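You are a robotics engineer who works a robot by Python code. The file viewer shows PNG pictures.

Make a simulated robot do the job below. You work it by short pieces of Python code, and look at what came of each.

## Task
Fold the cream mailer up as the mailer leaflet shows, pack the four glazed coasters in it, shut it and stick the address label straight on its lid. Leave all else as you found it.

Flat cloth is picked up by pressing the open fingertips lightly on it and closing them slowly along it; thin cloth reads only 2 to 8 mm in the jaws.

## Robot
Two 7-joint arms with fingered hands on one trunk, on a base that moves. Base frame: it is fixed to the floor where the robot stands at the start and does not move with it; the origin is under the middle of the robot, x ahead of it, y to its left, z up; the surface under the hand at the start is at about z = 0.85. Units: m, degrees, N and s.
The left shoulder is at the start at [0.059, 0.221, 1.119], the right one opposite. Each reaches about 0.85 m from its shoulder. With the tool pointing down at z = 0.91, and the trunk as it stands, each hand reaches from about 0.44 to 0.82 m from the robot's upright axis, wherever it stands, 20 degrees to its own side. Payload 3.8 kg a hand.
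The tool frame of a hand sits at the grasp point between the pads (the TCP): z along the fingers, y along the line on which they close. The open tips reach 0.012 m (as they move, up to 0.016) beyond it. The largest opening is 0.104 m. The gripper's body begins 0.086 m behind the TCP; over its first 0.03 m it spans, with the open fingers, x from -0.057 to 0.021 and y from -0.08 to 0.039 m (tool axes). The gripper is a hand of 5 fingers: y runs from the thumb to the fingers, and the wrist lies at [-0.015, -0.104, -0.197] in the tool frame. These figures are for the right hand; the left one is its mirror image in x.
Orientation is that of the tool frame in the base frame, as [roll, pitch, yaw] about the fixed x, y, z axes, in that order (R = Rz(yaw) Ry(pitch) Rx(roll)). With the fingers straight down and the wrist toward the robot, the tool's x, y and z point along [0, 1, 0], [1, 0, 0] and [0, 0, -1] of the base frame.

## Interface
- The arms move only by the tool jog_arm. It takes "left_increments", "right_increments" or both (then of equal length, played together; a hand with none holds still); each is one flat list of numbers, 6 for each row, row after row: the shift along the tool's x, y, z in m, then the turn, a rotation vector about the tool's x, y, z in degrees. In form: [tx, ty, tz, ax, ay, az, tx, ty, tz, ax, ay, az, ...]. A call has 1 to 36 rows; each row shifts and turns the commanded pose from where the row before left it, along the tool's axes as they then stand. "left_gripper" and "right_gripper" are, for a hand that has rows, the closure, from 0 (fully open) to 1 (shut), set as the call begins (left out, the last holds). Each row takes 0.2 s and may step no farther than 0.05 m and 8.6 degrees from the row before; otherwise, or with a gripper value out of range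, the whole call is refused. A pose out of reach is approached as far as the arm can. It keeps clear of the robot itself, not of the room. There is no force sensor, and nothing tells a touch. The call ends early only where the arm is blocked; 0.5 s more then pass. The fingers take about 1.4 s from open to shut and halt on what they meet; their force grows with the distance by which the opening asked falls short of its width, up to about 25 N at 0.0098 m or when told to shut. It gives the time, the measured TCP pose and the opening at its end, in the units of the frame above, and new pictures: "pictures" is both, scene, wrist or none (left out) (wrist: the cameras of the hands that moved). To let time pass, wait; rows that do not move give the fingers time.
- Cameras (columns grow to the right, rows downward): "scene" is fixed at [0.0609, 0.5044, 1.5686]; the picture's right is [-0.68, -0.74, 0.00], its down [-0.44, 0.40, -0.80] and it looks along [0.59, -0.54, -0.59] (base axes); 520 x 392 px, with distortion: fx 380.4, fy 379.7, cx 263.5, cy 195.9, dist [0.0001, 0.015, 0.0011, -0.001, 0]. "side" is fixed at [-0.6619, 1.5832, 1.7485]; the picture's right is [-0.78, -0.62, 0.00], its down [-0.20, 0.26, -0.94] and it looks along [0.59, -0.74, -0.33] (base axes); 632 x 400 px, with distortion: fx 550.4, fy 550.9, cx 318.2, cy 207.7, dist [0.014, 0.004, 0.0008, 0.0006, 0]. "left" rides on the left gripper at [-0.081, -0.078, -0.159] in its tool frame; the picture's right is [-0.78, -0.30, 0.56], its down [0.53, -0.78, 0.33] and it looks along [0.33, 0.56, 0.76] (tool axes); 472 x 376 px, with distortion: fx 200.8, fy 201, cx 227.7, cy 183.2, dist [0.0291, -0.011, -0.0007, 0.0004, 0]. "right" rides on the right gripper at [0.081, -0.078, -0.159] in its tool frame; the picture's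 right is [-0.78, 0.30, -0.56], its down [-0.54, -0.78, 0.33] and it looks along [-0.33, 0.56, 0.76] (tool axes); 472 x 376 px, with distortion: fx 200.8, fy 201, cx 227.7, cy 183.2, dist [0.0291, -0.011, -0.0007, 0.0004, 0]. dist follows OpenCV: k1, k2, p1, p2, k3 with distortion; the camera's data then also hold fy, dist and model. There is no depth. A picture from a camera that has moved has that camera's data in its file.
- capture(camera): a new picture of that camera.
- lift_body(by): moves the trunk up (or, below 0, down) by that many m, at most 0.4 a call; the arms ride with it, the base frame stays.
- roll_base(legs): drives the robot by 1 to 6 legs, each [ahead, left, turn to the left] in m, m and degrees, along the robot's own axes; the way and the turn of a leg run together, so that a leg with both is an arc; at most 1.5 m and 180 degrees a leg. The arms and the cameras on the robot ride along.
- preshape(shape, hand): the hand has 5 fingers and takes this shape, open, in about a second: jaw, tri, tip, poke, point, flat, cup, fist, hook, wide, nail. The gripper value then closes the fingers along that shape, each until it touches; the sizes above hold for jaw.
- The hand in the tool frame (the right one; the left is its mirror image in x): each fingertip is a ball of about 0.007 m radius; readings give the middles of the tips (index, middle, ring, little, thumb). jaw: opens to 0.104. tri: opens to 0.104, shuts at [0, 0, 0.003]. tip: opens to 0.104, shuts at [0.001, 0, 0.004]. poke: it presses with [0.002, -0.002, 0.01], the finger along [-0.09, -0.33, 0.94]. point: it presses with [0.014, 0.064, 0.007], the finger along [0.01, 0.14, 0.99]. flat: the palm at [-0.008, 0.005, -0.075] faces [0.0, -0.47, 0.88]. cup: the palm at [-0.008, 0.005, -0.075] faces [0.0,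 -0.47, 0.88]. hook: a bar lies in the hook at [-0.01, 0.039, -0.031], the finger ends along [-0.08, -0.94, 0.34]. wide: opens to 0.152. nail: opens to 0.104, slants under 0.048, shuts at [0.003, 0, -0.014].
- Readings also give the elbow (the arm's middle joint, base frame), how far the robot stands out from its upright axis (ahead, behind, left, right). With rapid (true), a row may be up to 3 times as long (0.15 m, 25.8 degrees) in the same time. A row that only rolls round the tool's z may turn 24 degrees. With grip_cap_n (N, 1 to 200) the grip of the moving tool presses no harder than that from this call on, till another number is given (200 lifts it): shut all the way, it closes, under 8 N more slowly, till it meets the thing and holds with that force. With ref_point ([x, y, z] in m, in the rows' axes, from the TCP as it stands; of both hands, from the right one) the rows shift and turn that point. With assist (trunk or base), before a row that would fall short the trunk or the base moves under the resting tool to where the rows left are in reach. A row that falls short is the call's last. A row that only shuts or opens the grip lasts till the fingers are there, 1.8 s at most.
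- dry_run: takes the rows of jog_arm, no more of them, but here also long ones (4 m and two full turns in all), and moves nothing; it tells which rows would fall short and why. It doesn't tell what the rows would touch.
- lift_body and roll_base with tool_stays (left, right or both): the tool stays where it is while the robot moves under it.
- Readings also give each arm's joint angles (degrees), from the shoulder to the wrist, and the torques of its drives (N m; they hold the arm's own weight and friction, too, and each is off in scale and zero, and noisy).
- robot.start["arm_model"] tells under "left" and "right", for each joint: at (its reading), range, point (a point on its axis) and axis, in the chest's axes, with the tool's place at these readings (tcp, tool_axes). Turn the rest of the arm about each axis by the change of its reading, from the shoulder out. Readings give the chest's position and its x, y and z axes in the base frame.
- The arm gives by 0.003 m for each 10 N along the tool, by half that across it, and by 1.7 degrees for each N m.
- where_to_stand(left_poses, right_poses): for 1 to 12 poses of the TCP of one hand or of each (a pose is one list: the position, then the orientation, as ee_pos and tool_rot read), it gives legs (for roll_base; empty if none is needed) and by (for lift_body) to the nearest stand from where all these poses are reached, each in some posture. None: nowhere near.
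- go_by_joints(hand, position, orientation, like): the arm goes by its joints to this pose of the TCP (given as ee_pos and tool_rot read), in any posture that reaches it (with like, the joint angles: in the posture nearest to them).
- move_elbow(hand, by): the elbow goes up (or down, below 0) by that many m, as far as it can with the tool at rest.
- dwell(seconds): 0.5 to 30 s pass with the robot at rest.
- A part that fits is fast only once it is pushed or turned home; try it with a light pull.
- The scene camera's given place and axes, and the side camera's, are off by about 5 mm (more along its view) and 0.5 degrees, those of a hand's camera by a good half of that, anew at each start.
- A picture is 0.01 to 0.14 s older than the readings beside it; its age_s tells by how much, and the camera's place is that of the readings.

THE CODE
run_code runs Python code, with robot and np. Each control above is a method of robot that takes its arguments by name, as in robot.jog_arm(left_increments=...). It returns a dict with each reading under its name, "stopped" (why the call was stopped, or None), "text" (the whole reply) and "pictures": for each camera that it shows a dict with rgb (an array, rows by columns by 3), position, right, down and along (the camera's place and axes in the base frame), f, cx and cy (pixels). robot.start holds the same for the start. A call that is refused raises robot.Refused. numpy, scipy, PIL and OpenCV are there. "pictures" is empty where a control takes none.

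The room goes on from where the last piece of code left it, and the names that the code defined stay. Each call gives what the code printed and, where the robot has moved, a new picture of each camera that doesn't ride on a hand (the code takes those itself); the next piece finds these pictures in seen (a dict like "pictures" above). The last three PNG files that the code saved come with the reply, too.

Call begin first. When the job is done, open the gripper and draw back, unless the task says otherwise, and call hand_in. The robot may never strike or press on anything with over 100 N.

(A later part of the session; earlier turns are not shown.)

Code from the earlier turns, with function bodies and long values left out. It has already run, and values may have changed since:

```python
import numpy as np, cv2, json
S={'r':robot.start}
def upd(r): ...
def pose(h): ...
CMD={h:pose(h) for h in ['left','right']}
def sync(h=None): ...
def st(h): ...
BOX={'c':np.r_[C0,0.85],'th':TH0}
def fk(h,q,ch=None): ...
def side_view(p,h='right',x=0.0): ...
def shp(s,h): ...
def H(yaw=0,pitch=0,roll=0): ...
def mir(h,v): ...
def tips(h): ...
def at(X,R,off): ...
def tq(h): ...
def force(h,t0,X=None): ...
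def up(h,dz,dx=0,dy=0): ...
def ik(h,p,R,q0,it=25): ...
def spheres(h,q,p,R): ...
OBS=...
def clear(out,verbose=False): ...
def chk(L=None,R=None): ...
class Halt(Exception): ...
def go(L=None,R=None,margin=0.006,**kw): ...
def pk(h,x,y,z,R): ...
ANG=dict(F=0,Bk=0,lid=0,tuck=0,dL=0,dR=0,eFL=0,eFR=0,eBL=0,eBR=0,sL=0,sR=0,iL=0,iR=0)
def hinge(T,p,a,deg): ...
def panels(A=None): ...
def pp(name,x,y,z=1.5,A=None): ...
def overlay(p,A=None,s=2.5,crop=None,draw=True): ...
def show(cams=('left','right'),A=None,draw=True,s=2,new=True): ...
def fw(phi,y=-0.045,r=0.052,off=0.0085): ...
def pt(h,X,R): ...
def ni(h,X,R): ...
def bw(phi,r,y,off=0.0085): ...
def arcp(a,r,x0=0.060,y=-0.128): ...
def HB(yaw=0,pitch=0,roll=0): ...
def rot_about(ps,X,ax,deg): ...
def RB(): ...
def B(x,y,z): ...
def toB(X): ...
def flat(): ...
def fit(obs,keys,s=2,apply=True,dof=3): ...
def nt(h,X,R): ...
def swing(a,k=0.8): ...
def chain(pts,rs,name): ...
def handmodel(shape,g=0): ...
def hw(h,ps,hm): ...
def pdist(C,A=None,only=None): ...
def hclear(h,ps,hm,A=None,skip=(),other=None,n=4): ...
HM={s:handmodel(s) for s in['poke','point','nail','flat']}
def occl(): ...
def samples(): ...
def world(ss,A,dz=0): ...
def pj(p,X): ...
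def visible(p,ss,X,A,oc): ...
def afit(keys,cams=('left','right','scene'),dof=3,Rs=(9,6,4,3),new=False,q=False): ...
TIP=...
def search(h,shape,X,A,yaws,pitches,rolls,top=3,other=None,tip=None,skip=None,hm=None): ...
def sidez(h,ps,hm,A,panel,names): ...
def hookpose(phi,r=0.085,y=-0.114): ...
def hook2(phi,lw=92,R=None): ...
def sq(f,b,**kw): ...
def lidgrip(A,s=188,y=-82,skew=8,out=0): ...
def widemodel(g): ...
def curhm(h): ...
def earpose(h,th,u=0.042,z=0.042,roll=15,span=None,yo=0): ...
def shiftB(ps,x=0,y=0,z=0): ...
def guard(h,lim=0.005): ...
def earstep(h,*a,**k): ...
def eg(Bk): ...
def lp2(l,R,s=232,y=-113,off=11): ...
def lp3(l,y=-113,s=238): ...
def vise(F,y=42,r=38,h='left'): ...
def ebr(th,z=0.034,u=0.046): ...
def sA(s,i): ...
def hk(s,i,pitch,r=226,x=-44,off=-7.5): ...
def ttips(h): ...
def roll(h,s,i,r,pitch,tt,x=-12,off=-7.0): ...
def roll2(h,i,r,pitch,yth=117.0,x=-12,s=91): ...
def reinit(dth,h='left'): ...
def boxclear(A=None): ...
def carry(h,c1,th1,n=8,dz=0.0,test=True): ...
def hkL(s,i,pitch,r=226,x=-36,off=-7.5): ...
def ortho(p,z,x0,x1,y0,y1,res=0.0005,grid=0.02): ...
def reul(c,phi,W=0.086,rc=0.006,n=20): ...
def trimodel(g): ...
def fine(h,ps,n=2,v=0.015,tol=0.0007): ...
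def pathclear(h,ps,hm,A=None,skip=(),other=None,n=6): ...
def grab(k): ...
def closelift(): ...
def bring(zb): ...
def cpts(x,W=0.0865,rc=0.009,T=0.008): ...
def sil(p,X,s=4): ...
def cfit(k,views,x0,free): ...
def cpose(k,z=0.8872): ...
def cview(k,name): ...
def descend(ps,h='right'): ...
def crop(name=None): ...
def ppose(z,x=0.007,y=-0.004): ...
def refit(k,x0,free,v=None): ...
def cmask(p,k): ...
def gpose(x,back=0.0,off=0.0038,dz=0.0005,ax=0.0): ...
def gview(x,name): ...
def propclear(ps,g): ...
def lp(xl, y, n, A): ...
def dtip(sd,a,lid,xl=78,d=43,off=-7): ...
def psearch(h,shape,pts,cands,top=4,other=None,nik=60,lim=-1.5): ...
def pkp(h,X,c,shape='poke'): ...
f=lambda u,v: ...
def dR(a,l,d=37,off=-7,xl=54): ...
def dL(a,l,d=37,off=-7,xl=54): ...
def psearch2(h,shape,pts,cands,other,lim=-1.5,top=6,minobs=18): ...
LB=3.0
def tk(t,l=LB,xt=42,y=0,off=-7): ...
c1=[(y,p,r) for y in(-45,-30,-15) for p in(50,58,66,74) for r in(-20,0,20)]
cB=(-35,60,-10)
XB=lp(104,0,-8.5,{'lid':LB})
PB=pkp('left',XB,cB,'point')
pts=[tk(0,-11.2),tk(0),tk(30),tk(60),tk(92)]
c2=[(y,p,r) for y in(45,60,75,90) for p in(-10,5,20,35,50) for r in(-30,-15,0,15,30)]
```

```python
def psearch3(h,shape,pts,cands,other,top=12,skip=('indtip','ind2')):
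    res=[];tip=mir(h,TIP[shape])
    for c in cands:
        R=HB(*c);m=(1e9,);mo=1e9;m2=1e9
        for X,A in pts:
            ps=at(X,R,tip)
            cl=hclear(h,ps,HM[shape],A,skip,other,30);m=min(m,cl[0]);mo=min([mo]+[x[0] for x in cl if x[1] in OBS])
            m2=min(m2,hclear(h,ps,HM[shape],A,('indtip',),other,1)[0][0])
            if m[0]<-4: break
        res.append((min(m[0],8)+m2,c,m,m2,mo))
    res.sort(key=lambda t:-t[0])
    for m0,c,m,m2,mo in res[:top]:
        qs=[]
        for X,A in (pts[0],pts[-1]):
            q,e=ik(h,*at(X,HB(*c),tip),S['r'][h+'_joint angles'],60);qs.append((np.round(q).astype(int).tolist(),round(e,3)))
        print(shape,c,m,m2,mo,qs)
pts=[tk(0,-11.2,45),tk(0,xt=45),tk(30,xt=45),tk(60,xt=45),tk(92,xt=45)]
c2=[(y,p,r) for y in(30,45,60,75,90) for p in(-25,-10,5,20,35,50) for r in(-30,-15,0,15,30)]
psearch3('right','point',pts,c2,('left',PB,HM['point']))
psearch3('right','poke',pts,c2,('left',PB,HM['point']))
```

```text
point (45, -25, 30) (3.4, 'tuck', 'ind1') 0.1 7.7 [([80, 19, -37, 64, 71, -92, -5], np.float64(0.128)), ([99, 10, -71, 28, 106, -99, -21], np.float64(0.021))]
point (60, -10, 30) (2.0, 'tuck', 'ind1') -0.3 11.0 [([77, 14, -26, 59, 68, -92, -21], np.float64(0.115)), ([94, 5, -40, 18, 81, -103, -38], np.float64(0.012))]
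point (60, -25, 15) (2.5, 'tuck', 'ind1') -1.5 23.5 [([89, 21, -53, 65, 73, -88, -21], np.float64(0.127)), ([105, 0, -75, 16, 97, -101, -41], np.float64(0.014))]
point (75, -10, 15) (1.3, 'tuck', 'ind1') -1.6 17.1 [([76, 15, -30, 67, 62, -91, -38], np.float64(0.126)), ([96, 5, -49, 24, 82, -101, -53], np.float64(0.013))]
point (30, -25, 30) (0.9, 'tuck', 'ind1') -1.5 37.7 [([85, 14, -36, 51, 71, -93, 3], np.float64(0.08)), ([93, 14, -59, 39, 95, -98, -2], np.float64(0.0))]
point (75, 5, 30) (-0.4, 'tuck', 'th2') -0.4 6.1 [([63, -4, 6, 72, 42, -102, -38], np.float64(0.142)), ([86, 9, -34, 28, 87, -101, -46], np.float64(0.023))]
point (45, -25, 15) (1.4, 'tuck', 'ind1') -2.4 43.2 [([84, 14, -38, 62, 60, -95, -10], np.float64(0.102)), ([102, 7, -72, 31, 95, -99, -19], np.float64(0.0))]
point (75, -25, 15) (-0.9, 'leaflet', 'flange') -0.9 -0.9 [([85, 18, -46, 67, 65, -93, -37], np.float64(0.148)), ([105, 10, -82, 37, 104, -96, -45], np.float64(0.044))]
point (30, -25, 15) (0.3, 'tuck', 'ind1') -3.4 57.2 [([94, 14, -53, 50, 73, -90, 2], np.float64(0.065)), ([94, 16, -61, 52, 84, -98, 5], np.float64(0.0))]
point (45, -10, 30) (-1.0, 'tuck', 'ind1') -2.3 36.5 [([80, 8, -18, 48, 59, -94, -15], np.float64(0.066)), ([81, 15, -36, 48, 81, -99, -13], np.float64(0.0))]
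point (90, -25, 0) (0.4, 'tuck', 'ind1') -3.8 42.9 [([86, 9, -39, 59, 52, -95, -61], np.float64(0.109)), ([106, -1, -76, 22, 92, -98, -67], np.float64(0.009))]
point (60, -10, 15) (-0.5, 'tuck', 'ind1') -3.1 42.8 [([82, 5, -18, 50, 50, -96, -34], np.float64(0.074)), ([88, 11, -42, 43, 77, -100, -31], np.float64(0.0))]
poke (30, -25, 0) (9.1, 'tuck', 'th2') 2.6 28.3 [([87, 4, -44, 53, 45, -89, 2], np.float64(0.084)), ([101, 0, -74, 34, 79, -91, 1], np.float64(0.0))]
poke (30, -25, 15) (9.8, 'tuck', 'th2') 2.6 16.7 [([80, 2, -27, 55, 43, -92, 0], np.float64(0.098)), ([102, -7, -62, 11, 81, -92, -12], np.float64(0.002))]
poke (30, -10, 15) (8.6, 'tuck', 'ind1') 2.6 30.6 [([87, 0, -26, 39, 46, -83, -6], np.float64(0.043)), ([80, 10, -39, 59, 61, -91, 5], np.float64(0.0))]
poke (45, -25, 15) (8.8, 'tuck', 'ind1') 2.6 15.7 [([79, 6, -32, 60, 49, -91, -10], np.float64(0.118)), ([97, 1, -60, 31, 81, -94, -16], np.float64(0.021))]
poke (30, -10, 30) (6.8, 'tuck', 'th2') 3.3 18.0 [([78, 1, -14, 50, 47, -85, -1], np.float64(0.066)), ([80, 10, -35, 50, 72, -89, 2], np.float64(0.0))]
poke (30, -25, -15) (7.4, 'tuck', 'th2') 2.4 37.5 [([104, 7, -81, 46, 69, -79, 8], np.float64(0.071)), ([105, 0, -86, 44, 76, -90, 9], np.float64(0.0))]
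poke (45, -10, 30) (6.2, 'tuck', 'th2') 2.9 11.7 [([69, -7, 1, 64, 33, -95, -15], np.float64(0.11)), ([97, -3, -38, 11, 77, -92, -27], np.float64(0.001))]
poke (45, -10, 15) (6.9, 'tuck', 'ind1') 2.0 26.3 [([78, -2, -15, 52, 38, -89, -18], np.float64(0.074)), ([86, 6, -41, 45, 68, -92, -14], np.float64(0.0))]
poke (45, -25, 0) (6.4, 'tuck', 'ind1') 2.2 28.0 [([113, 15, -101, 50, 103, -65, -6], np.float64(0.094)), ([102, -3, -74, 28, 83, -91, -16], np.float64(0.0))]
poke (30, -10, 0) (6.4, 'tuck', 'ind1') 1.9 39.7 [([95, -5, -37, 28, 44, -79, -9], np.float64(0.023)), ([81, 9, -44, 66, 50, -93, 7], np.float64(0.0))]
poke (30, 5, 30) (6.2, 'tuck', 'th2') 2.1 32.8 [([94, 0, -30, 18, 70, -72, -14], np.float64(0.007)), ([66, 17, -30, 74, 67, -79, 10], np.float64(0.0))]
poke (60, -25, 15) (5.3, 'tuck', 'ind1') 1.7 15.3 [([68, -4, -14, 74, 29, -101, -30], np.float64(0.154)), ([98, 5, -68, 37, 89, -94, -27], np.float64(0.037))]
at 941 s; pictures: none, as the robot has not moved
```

```python
print(S['r']['text'][:1500])
go(L=(np.array([0.43,0.15,1.01]),HB(*cB)),R=(np.array([0.45,-0.17,1.08]),HB(40,20,15)),v=0.03,margin=0.02) if min(x[0] for x in pathclear('left',[(np.array([0.43,0.15,1.01]),HB(*cB))],HM['point']))>12 else print(pathclear('left',[(np.array([0.43,0.15,1.01]),HB(*cB))],HM['point']))
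print(hclear('left',CMD['left'],HM['point']),hclear('right',CMD['right'],HM['point']))
```

```text
t: 941.1
left_ee_pos: [0.4004, 0.1897, 1.0399]
left_tool_rot: [124.9, 0.1, 60.0]
left_width: 0.0
left_shape: point
left_fingertips: [[-0.0146, 0.0658, -0.0005], [0.0102, -0.0084, -0.0515], [0.024, -0.0107, -0.0568], [0.0382, -0.0109, -0.0607], [-0.0191, 0.0335, -0.0281]]
left_joint angles: [4.9, 48.9, -5.9, 128.1, 48.8, -16.8, 3.3]
left_joint torques: [8.21, 5.36, 4.67, 4.32, 0.07, 1.14, -0.04]
left_elbow: [-0.0633, 0.4542, 0.9783]
right_ee_pos: [0.4001, -0.1707, 1.0505]
right_tool_rot: [144.9, -0.1, 130.2]
right_width: 0.0
right_shape: point
right_fingertips: [[0.0137, 0.0626, -0.0006], [-0.0098, -0.0061, -0.057], [-0.0251, -0.0083, -0.0616], [-0.0368, -0.0096, -0.0669], [0.0183, 0.0313, -0.0279]]
right_joint angles: [14.9, 41.3, 8.0, 124.8, 71.1, -58.1, -14.9]
right_joint torques: [7.01, 7.18, 6.28, 4.04, 0.25, 1.22, 0.11]
right_elbow: [0.0031, -0.3983, 0.9661]
trunk travel left (down, up): [-0.25, 0.206]
robot x, y, heading: [-0.1152, 0.014, 2.3]
stands out: [0.558, 0.36, 0.519, 0.492]
chest position: [-0.1137, 0.0162, 1.178]
chest axes: [[0.9928, 0.0383, -0.1131], [-0.0386, 0.9993, 0.0], [0.113, 0.0044, 0.9936]]
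left p [0.428  0.1494 1.0102] err mm [-2.  -0.6  0.2] rot err [ 0.   0.1 -0.2] w 0.0958 q [10.3, 37.3, -15.3, 119.1, 46.8, -11.0, 2.7] elb [-0.0451, 0.4117, 0.9406]
right p [ 0.4494 -0.1712  1.0808] err mm [-0.6 -1.2  0.8] rot err [ 0.2 -0.2  0.1] w 0.0 q [48.0, 41.5, -10.0, 97.5, 82.1, -78.3, -9.8] elb [0.1117, -0.3892, 1.0285]
[(68.1, 'dL', 'indtip'), (103.0, 'shelf', 'palm'), (108.7, 'lid', 'indtip'), (109.2, 'tuck', 'indtip')] [(86.2, 'dR', 'indtip'), (113.8, 'tuck', 'indtip'), (120.5, 'lid', 'indtip'), (185.1, 'sR', 'indtip')]
at 943 s; pictures: scene, side
```

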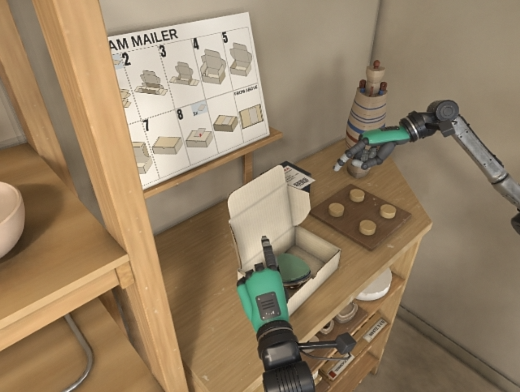

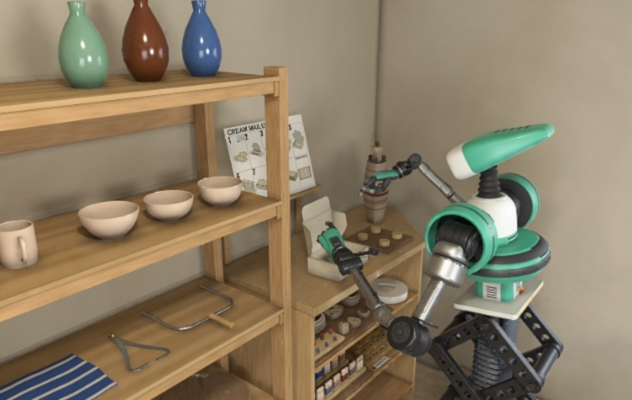

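```python
print(ttips('left'));print(ttips('right'))
shp('poke','right')
r=upd(robot.roll_base(legs=[[0.05,0,0]],tool_stays='both'));print(r['stopped'],r['robot x, y, heading'])
sync('left');sync('right');st('left');st('right');print(ttips('left'));print(ttips('right'))
pts=[tk(0,-11.2,45),tk(0,xt=45),tk(30,xt=45),tk(60,xt=45),tk(92,xt=45)]
c2=[(y,p,r) for y in(20,30,45) for p in(0,10,20,30) for r in(0,15,30)]
psearch3('right','poke',pts,c2,('left',PB,HM['point']),top=16)
```

```text
[[-0.0141  0.0628 -0.0004]
 [ 0.0101 -0.0073 -0.0569]
 [ 0.0235 -0.0104 -0.0624]
 [ 0.0373 -0.0088 -0.0676]
 [-0.018   0.0312 -0.0262]]
[[ 0.0137  0.0626 -0.0006]
 [-0.0098 -0.0061 -0.057 ]
 [-0.0251 -0.0083 -0.0616]
 [-0.0368 -0.0096 -0.0669]
 [ 0.0183  0.0313 -0.0279]]
None [-0.0701, 0.0202, 2.1]
left p [0.4288 0.1497 1.0107] err mm [0. 0. 0.] rot err [0. 0. 0.] w 0.0958 q [-1.8, 37.0, -9.0, 129.0, 43.7, -11.7, 3.2] elb [-0.0437, 0.4122, 0.9338]
right p [ 0.4493 -0.1712  1.0804] err mm [0. 0. 0.] rot err [0. 0. 0.] w 0.0 q [38.1, 46.0, -3.1, 109.6, 84.6, -77.9, -5.2] elb [0.1226, -0.4081, 1.0136]
[[-0.0141  0.0628 -0.0004]
 [ 0.0101 -0.0073 -0.0569]
 [ 0.0235 -0.0104 -0.0624]
 [ 0.0373 -0.0088 -0.0676]
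 [-0.018   0.0312 -0.0262]]
[[ 0.0024 -0.0002  0.0025]
 [-0.008  -0.0043 -0.0473]
 [-0.0253 -0.0075 -0.0554]
 [-0.0373 -0.009  -0.0613]
 [ 0.0063 -0.0032 -0.0412]]
poke (20, 0, 30) (7.5, 'tuck', 'th2') 2.4 36.1 [([80, 12, -35, 56, 66, -77, 15], np.float64(0.0)), ([62, 24, -34, 91, 64, -80, 30], np.float64(0.0))]
poke (30, 0, 30) (6.4, 'tuck', 'th2') 2.5 27.9 [([85, 8, -35, 42, 72, -80, -1], np.float64(0.0)), ([65, 22, -34, 83, 72, -82, 17], np.float64(0.0))]
poke (20, 0, 15) (6.9, 'tuck', 'ind1') 1.8 44.2 [([83, 11, -41, 59, 56, -80, 16], np.float64(0.0)), ([68, 22, -40, 93, 55, -86, 30], np.float64(0.0))]
poke (30, 0, 15) (6.7, 'tuck', 'ind1') 1.7 38.4 [([85, 9, -40, 51, 63, -80, 2], np.float64(0.0)), ([69, 22, -39, 89, 62, -85, 18], np.float64(0.0))]
poke (30, 10, 30) (6.1, 'tuck', 'th2') 1.6 37.3 [([75, 14, -32, 61, 69, -72, 6], np.float64(0.0)), ([58, 25, -31, 94, 67, -74, 21], np.float64(0.0))]
poke (45, 0, 15) (5.7, 'tuck', 'ind1') 1.3 32.5 [([93, 3, -39, 30, 71, -82, -22], np.float64(0.0)), ([72, 20, -39, 80, 71, -87, 0], np.float64(0.0))]
poke (45, 0, 30) (4.4, 'tuck', 'th2') 2.4 19.3 [([92, 3, -33, 25, 77, -84, -21], np.float64(0.016)), ([71, 18, -35, 70, 81, -87, -1], np.float64(0.0))]
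poke (20, 0, 0) (5.4, 'tuck', 'ind1') 1.3 51.3 [([85, 9, -47, 62, 47, -83, 16], np.float64(0.0)), ([73, 20, -47, 94, 45, -92, 30], np.float64(0.0))]
poke (20, 10, 30) (4.7, 'tuck', 'mid2') 1.4 46.7 [([71, 16, -33, 71, 60, -70, 21], np.float64(0.0)), ([55, 26, -31, 101, 56, -73, 34], np.float64(0.0))]
poke (30, 0, 0) (4.4, 'tuck', 'ind1') 1.0 47.2 [([86, 9, -46, 59, 53, -81, 4], np.float64(0.0)), ([72, 21, -46, 93, 51, -89, 19], np.float64(0.0))]
poke (30, 10, 15) (4.7, 'tuck', 'ind1') 0.7 45.1 [([76, 14, -37, 67, 59, -73, 7], np.float64(0.0)), ([61, 25, -36, 98, 57, -77, 21], np.float64(0.0))]
poke (20, 10, 15) (4.6, 'tuck', 'ind1') 0.8 51.8 [([75, 15, -39, 74, 50, -74, 21], np.float64(0.0)), ([60, 25, -37, 103, 47, -79, 33], np.float64(0.0))]
poke (45, 10, 30) (3.5, 'tuck', 'th2') 1.7 26.5 [([85, 7, -32, 36, 80, -79, -18], np.float64(0.0)), ([63, 22, -31, 81, 79, -79, 2], np.float64(0.0))]
poke (45, 10, 15) (4.3, 'tuck', 'ind1') 0.5 37.7 [([81, 11, -36, 53, 71, -76, -15], np.float64(0.0)), ([64, 23, -35, 89, 69, -78, 1], np.float64(0.0))]
poke (30, 20, 30) (3.4, 'tuck', 'mid2') 0.7 46.2 [([66, 17, -30, 74, 64, -64, 11], np.float64(0.0)), ([49, 26, -27, 103, 60, -65, 23], np.float64(0.0))]
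poke (45, 20, 30) (3.1, 'tuck', 'th2') 1.0 33.8 [([74, 13, -28, 56, 79, -71, -12], np.float64(0.0)), ([54, 24, -26, 90, 77, -70, 3], np.float64(0.0))]
at 946 s; pictures: scene, side
```

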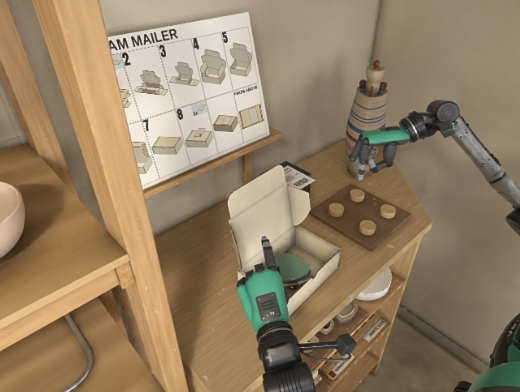

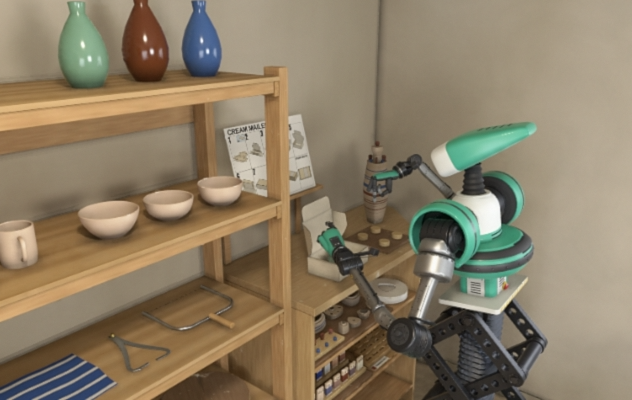

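```python
cT=(28,5,20)
def TK(t,l=LB,xt=45,y=0,off=-7): return pkp('right',tk(t,l,xt,y,off)[0],cT)
pl=[(PB[0]+np.array([-0.03,0.02,0]),PB[1]),PB]
p2=TK(2,-11.2,off=-17)
p1=(p2[0]+np.array([0,0,0.045]),p2[1])
p0=(np.array([0.50,-0.10,p1[0][2]]),p2[1])
print(pathclear('left',pl,HM['point']));print(pathclear('right',[p0,p1,p2],HM['poke'],other=('left',PB,HM['point'])))
print(chk(pl,[p0,p1]))
go(L=pl,R=[p0,p1],v=0.025)
afit(['lid','dL','dR','tuck'],cams=('left','right','scene'),new=True)
show(('scene','left','right'),new=False)
```

```text
[(25.1, 'dL', 'palm'), (25.3, 'lid', 'indtip'), (33.4, 'sL', 'flange'), (47.4, 'iL', 'lit2')]
[(0.3, 'tuck', 'th2'), (32.1, 'ledge', 'lit0'), (43.9, 'leaflet', 'lit0'), (78.2, 'lid', 'indtip')]
{} {'left': array([ 16.,  15., -25., 106.,  33., -11.,  -4.]), 'right': array([ 87.,   9., -37.,  52.,  64., -79.,   6.])}
{'left shelf': (0.113, 0, 'palm'), 'left ledge': (0.205, 14, 'palm'), 'left leaflet': (0.229, 14, 'palm'), 'left beam': (0.288, 14, 'palm'), 'left wall': (0.316, 14, 'palm'), 'left table': (0.071, 14, 'wrist'), 'left disp': (0.297, 14, 'palm'), 'left vase': (0.499, 14, 'palm'), 'left coasters': (0.278, 14, 'cam'), 'right shelf': (0.318, 14, 'palm'), 'right ledge': (0.075, 14, 'palm'), 'right leaflet': (0.048, 14, 'palm'), 'right beam': (0.147, 14, 'palm'), 'right wall': (0.153, 14, 'palm'), 'right table': (0.179, 3, 'elbow'), 'right disp': (0.252, 0, 'palm'), 'right vase': (0.178, 3, 'wrist'), 'right coasters': (0.172, 7, 'elbow'), 'arms': (0.22, 13, 'palm-palm')}
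left p [0.5114 0.0437 0.9611] err mm [ 0.1  0.7 -0.3] rot err [ 0.2  0.1 -0.2] w 0.0958 q [15.7, 15.5, -24.9, 106.0, 32.4, -10.8, -3.1] elb [0.0348, 0.3079, 0.8967]
right p [0.6068 0.0251 1.1255] err mm [2.  1.  0.5] rot err [-0.  -0.3 -0.1] w 0.0 q [86.5, 9.0, -35.8, 52.2, 63.0, -78.7, 5.5] elb [0.2747, -0.2194, 1.1461]
c [0.4793 0.0194 0.85  ] th 4.6  {'lid': -8.7, 'dL': 58.1, 'dR': 71.2, 'tuck': -0.4} n [70, 59, 118] med 0.45
at 949 s; pictures: scene, side, v0_scene.png, v1_left.png, v2_right.png
```

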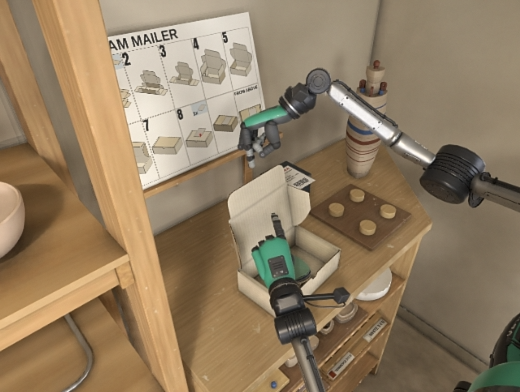

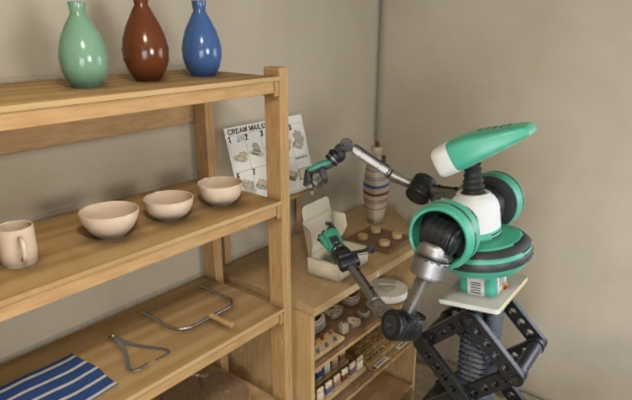

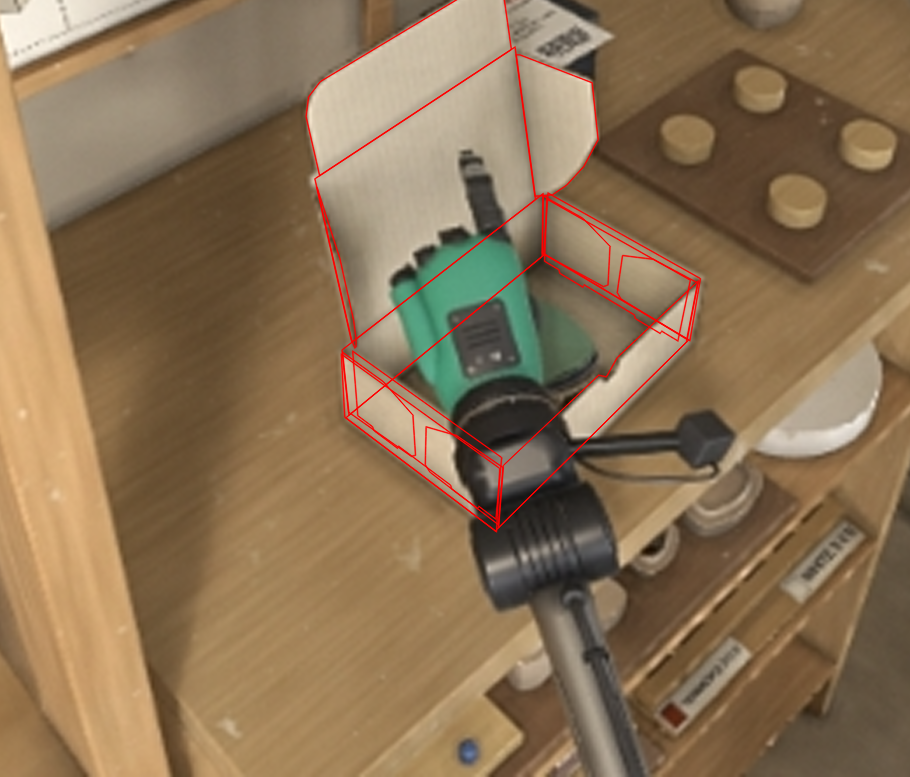

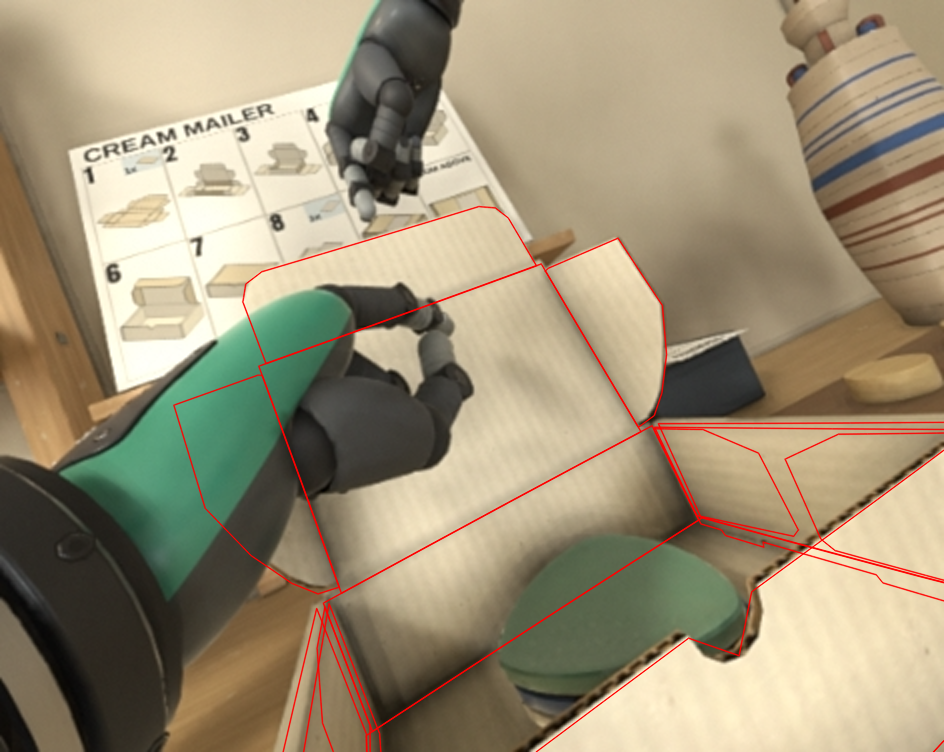

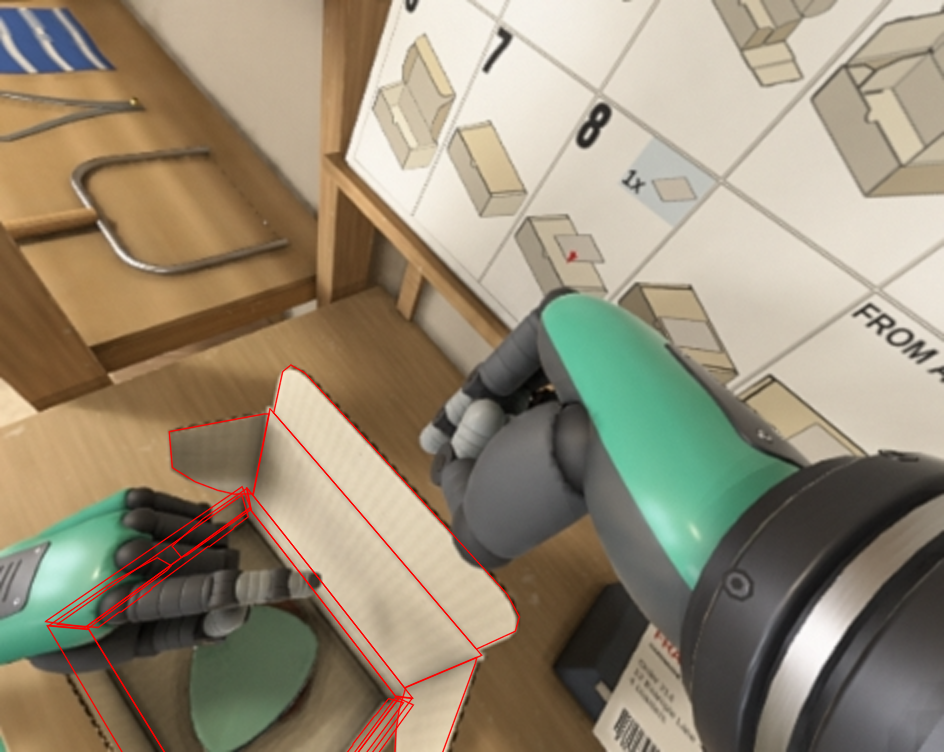

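```python
BOX['c']=np.array([0.4783,0.0186,0.85]);ANG.update(lid=-10,tuck=1)
go(R=TK(1,-10,xt=49,off=-14),v=0.012,q=True)
go(R=[TK(1,-10,xt=48),TK(1,-3,xt=47),TK(2,LB,xt=46)],v=0.006,q=True)
ANG.update(lid=LB,tuck=2)
go(R=[TK(t,xt=45) for t in(10,20,30)],v=0.005)
ANG.update(tuck=30)
afit(['lid','tuck'],cams=('left','right','scene'),new=True)
show(('scene','left','right'),new=False);print(ttips('left')[0],ttips('right')[0])
```

```text
right p [0.5336 0.0197 1.0884] err mm [1.7 0.5 1.3] rot err [ 0.  -0.4 -0.3] w 0.0 q [71.6, 19.7, -35.9, 82.9, 62.2, -81.4, 18.8] elb [0.2515, -0.2759, 1.0755]
c [0.4773 0.019  0.85  ] th 4.5  {'lid': 5.8, 'tuck': 12.8} n [72, 71, 109] med 0.48
[-0.0142  0.061   0.0011] [0.0015 0.0045 0.0046]
at 954 s; pictures: scene, side, v0_scene.png, v1_left.png, v2_right.png
```

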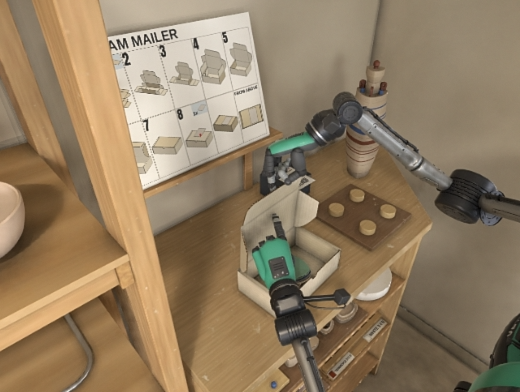

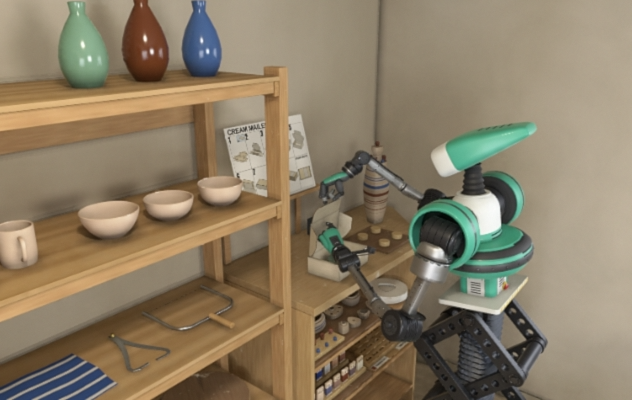

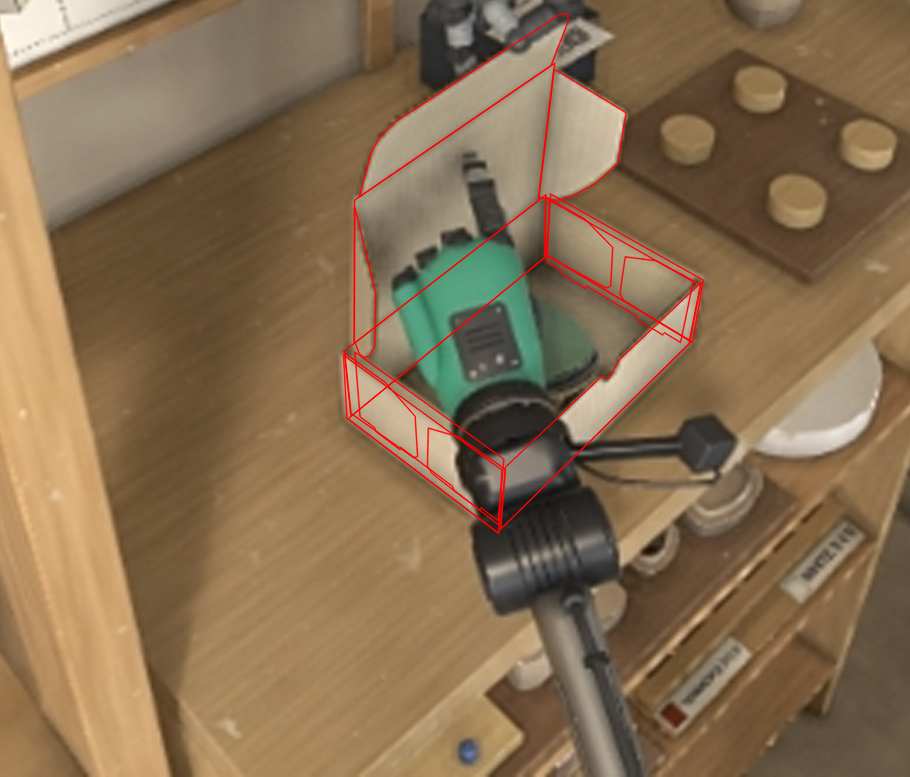

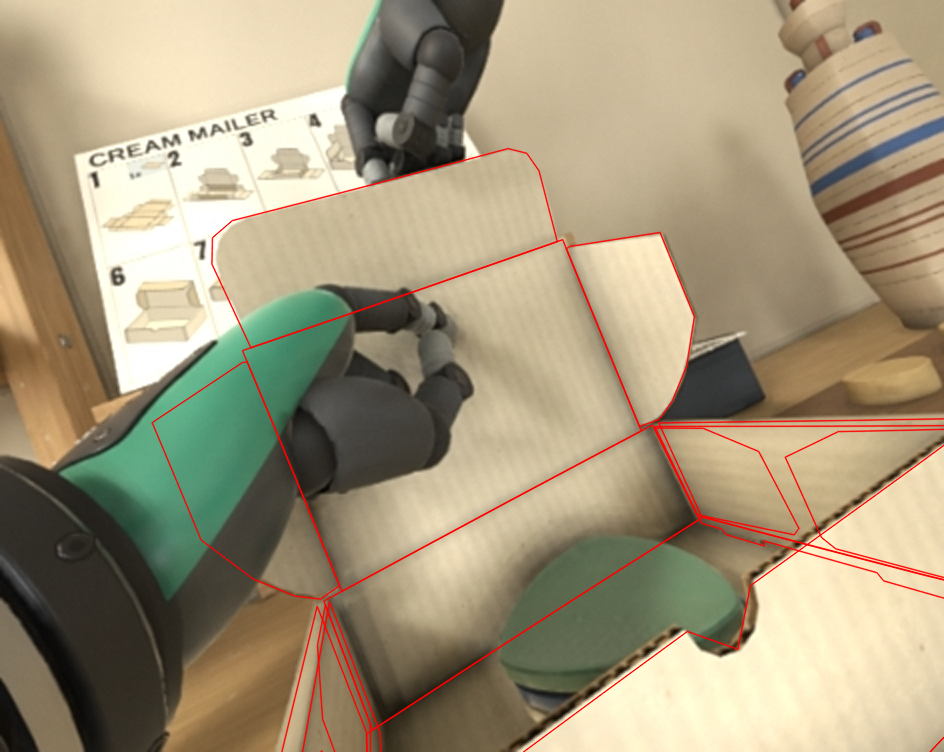

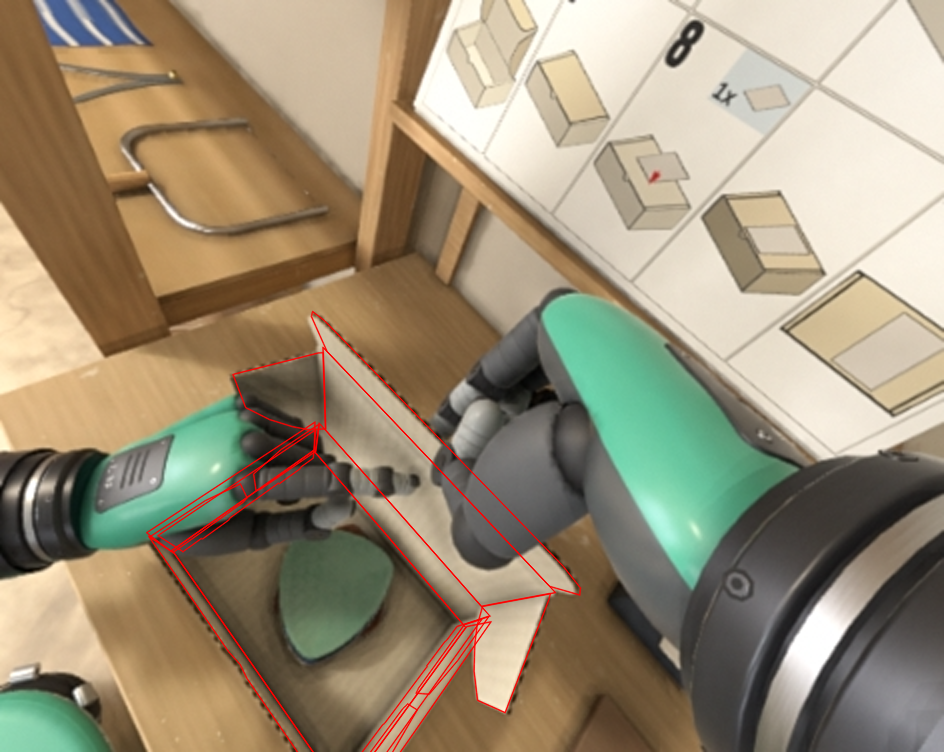

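```python
LB=6
go(R=[TK(t,LB,xt=46) for t in(30,40,50,60)],v=0.005)
ANG.update(tuck=52)
afit(['lid','tuck'],cams=('left','right','scene'),new=True)
show(('scene','left','right'),new=False);print(ttips('left')[0],ttips('right')[0])
```

```text
right p [0.5055 0.0177 1.0741] err mm [3.1 0.4 2. ] rot err [ 0.1 -0.5  0. ] w 0.0 q [66.5, 22.9, -35.5, 92.3, 61.5, -81.8, 22.7] elb [0.2362, -0.2916, 1.0574]
c [0.4985 0.0211 0.85  ] th 4.6  {'lid': 16.9, 'tuck': 39.5} n [61, 84, 95] med 0.64
[-0.0136  0.0613  0.0006] [ 0.0018 -0.0012  0.0032]
at 957 s; pictures: scene, side, v0_scene.png, v1_left.png, v2_right.png
```

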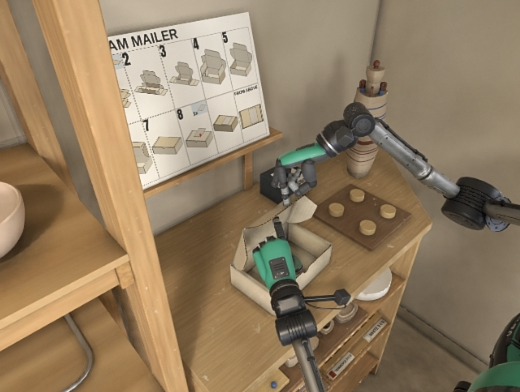

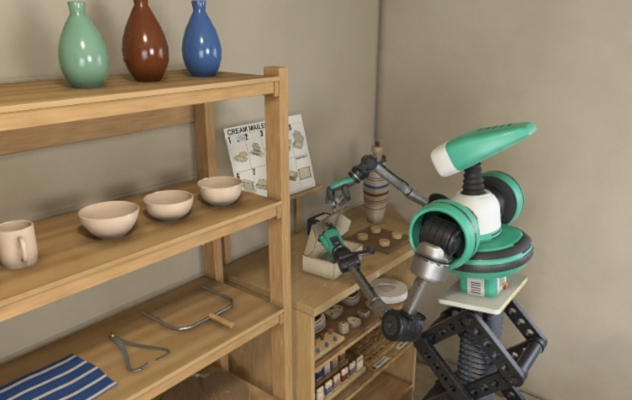

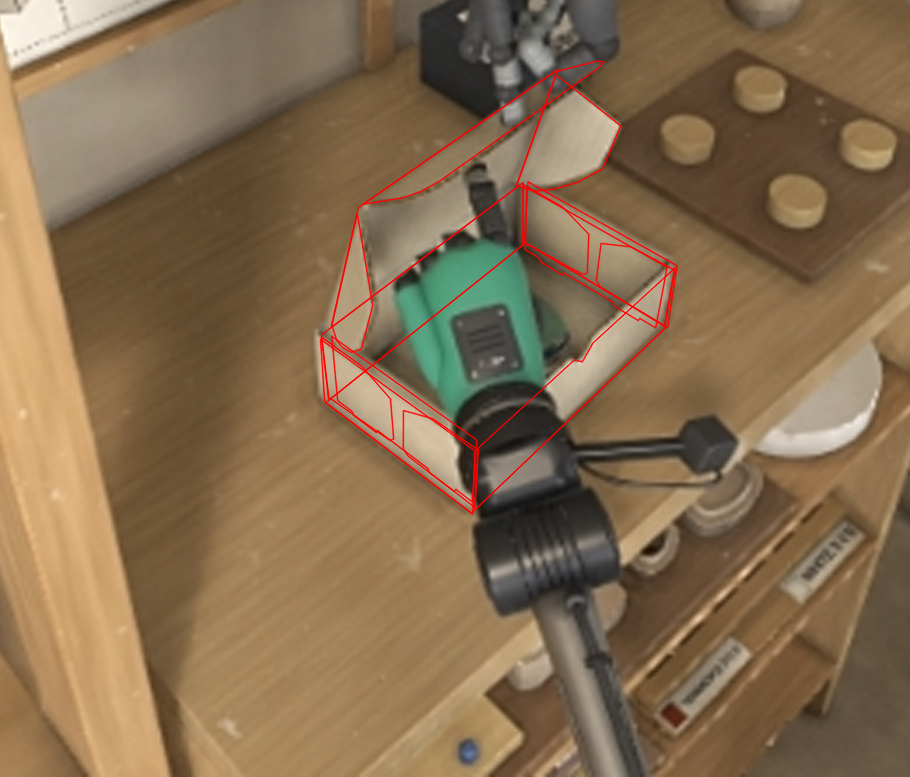

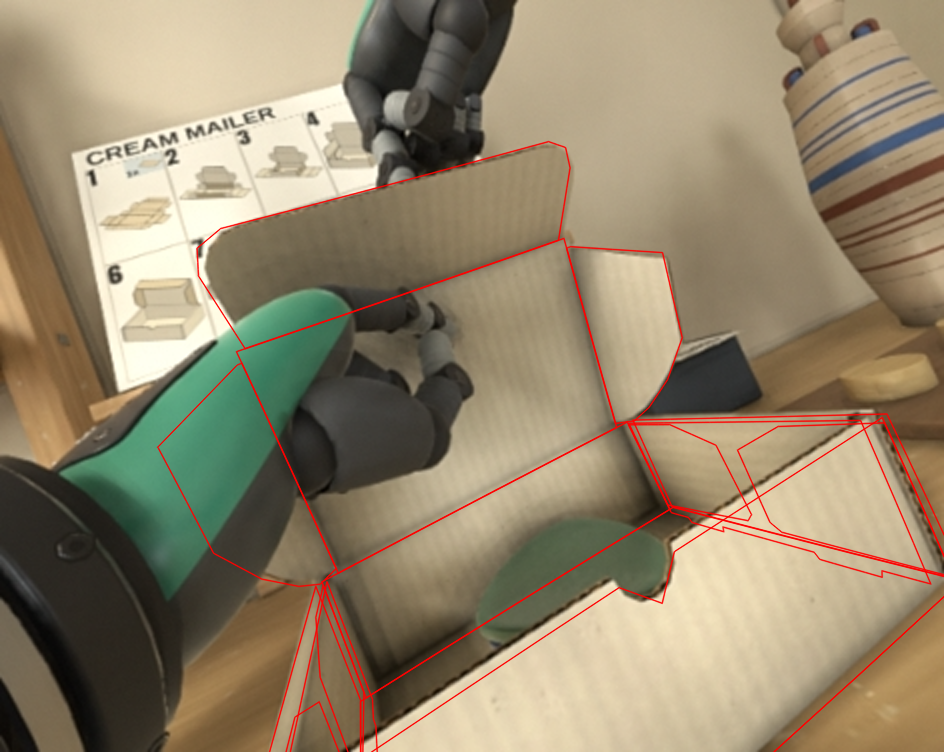

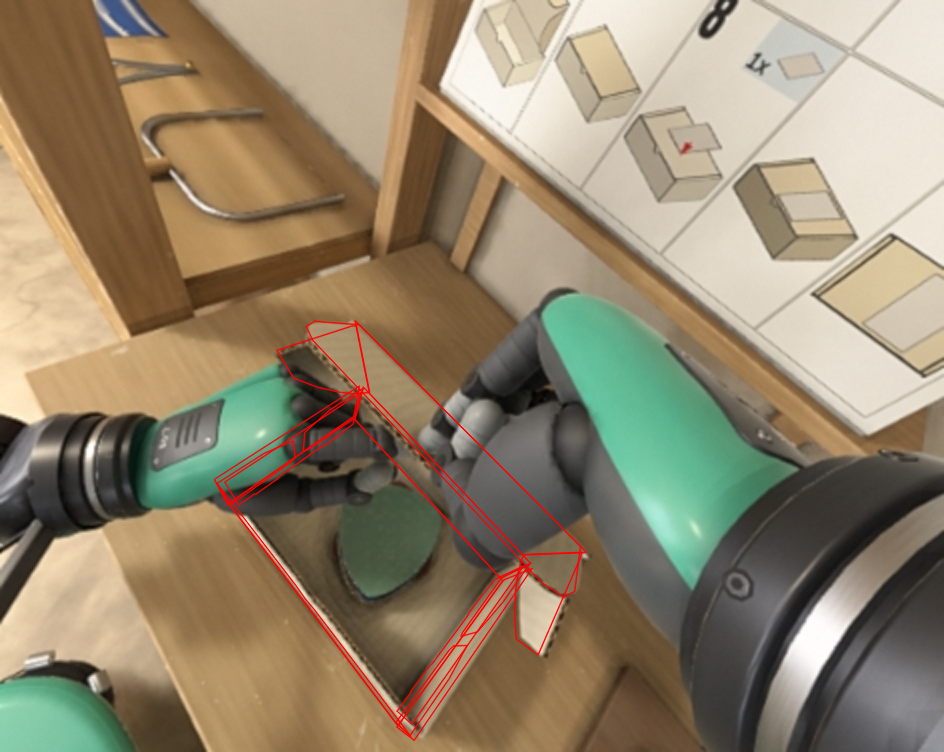

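```python
afit(['lid','tuck','F','Bk'],cams=('left','right','scene'),new=False)
def where(h,name,A=None,i=0):
    X=pose(h)[0]+pose(h)[1]@ttips(h)[i];T=panels(A)[name][0];q=(X-BOX['c'])@RB();return np.round(((q-T[:3,3])@T[:3,:3])*1000,1)
print('R tip in tuck',where('right','tuck'),'L tip in lid',where('left','lid'))
l=ANG['lid']
for t in(50,60,70,80,90): print(t,hclear('left',CMD['left'],HM['point'],{'tuck':t},('indtip','ind2'),None,3))
print((TK(45,l,xt=46)[0]-CMD['right'][0])*1000)
```

```text
c [0.5056 0.02   0.85  ] th 4.7  {'lid': 17.4, 'tuck': 35.2, 'F': 85.2, 'Bk': 89.0} n [84, 72, 104] med 0.56
R tip in tuck [304.   -0.2  -5.5] L tip in lid [233.8  -0.   11.2]
50 [(8.1, 'dL', 'palm'), (10.1, 'lid', 'ind1'), (12.8, 'tuck', 'ind1')]
60 [(8.1, 'dL', 'palm'), (10.1, 'lid', 'ind1'), (11.2, 'tuck', 'ind1')]
70 [(3.0, 'tuck', 'ind0'), (8.1, 'dL', 'palm'), (10.1, 'lid', 'ind1')]
80 [(-7.0, 'tuck', 'ind0'), (8.1, 'dL', 'palm'), (10.1, 'lid', 'ind1')]
90 [(-11.0, 'tuck', 'ring0'), (8.1, 'dL', 'palm'), (10.1, 'lid', 'ind1')]
[-2.4676 -1.4634 -3.9313]
at 957 s; pictures: none, as the robot has not moved
```

```python
BOX['c']=np.array([0.503,0.020,0.85]);ANG.update(F=87,Bk=87.5,lid=17.8,tuck=37)
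print('R tip in tuck',where('right','tuck'),'L tip in lid',where('left','lid'))
d0=CMD['right'][0]-TK(37,ANG['lid'],xt=47)[0];print(d0*1000)
def TK2(t,l,xt=47): 
    p=TK(t,l,xt);return (p[0]+d0,p[1])
go(R=[TK2(t,ANG['lid']) for t in(45,53,62)],v=0.004)
ANG.update(tuck=60)
afit(['lid','tuck'],cams=('left','right','scene'),new=True)
print('R tip in tuck',where('right','tuck'),'L tip in lid',where('left','lid'))
show(('scene','left','right'),new=False);print(ttips('left')[0],ttips('right')[0])
```

```text
R tip in tuck [304.7  -0.4  -4.7] L tip in lid [233.4  -0.2  12.3]
[-3.2674  0.7972 -2.6748]
right p [0.4926 0.0174 1.0581] err mm [2.2 1.1 2.8] rot err [ 0.1 -0.5 -0.1] w 0.0 q [63.3, 24.4, -35.5, 96.2, 60.9, -80.9, 23.8] elb [0.2314, -0.2977, 1.0452]
c [0.5036 0.0227 0.85  ] th 4.9  {'lid': 17.7, 'tuck': 63.5} n [77, 73, 100] med 0.46
R tip in tuck [307.4  -1.6  -7.3] L tip in lid [236.8  -1.   10.4]
[-0.013   0.0647 -0.0004] [ 0.0023 -0.0009  0.0033]
at 958 s; pictures: scene, side, v0_scene.png, v1_left.png, v2_right.png
```

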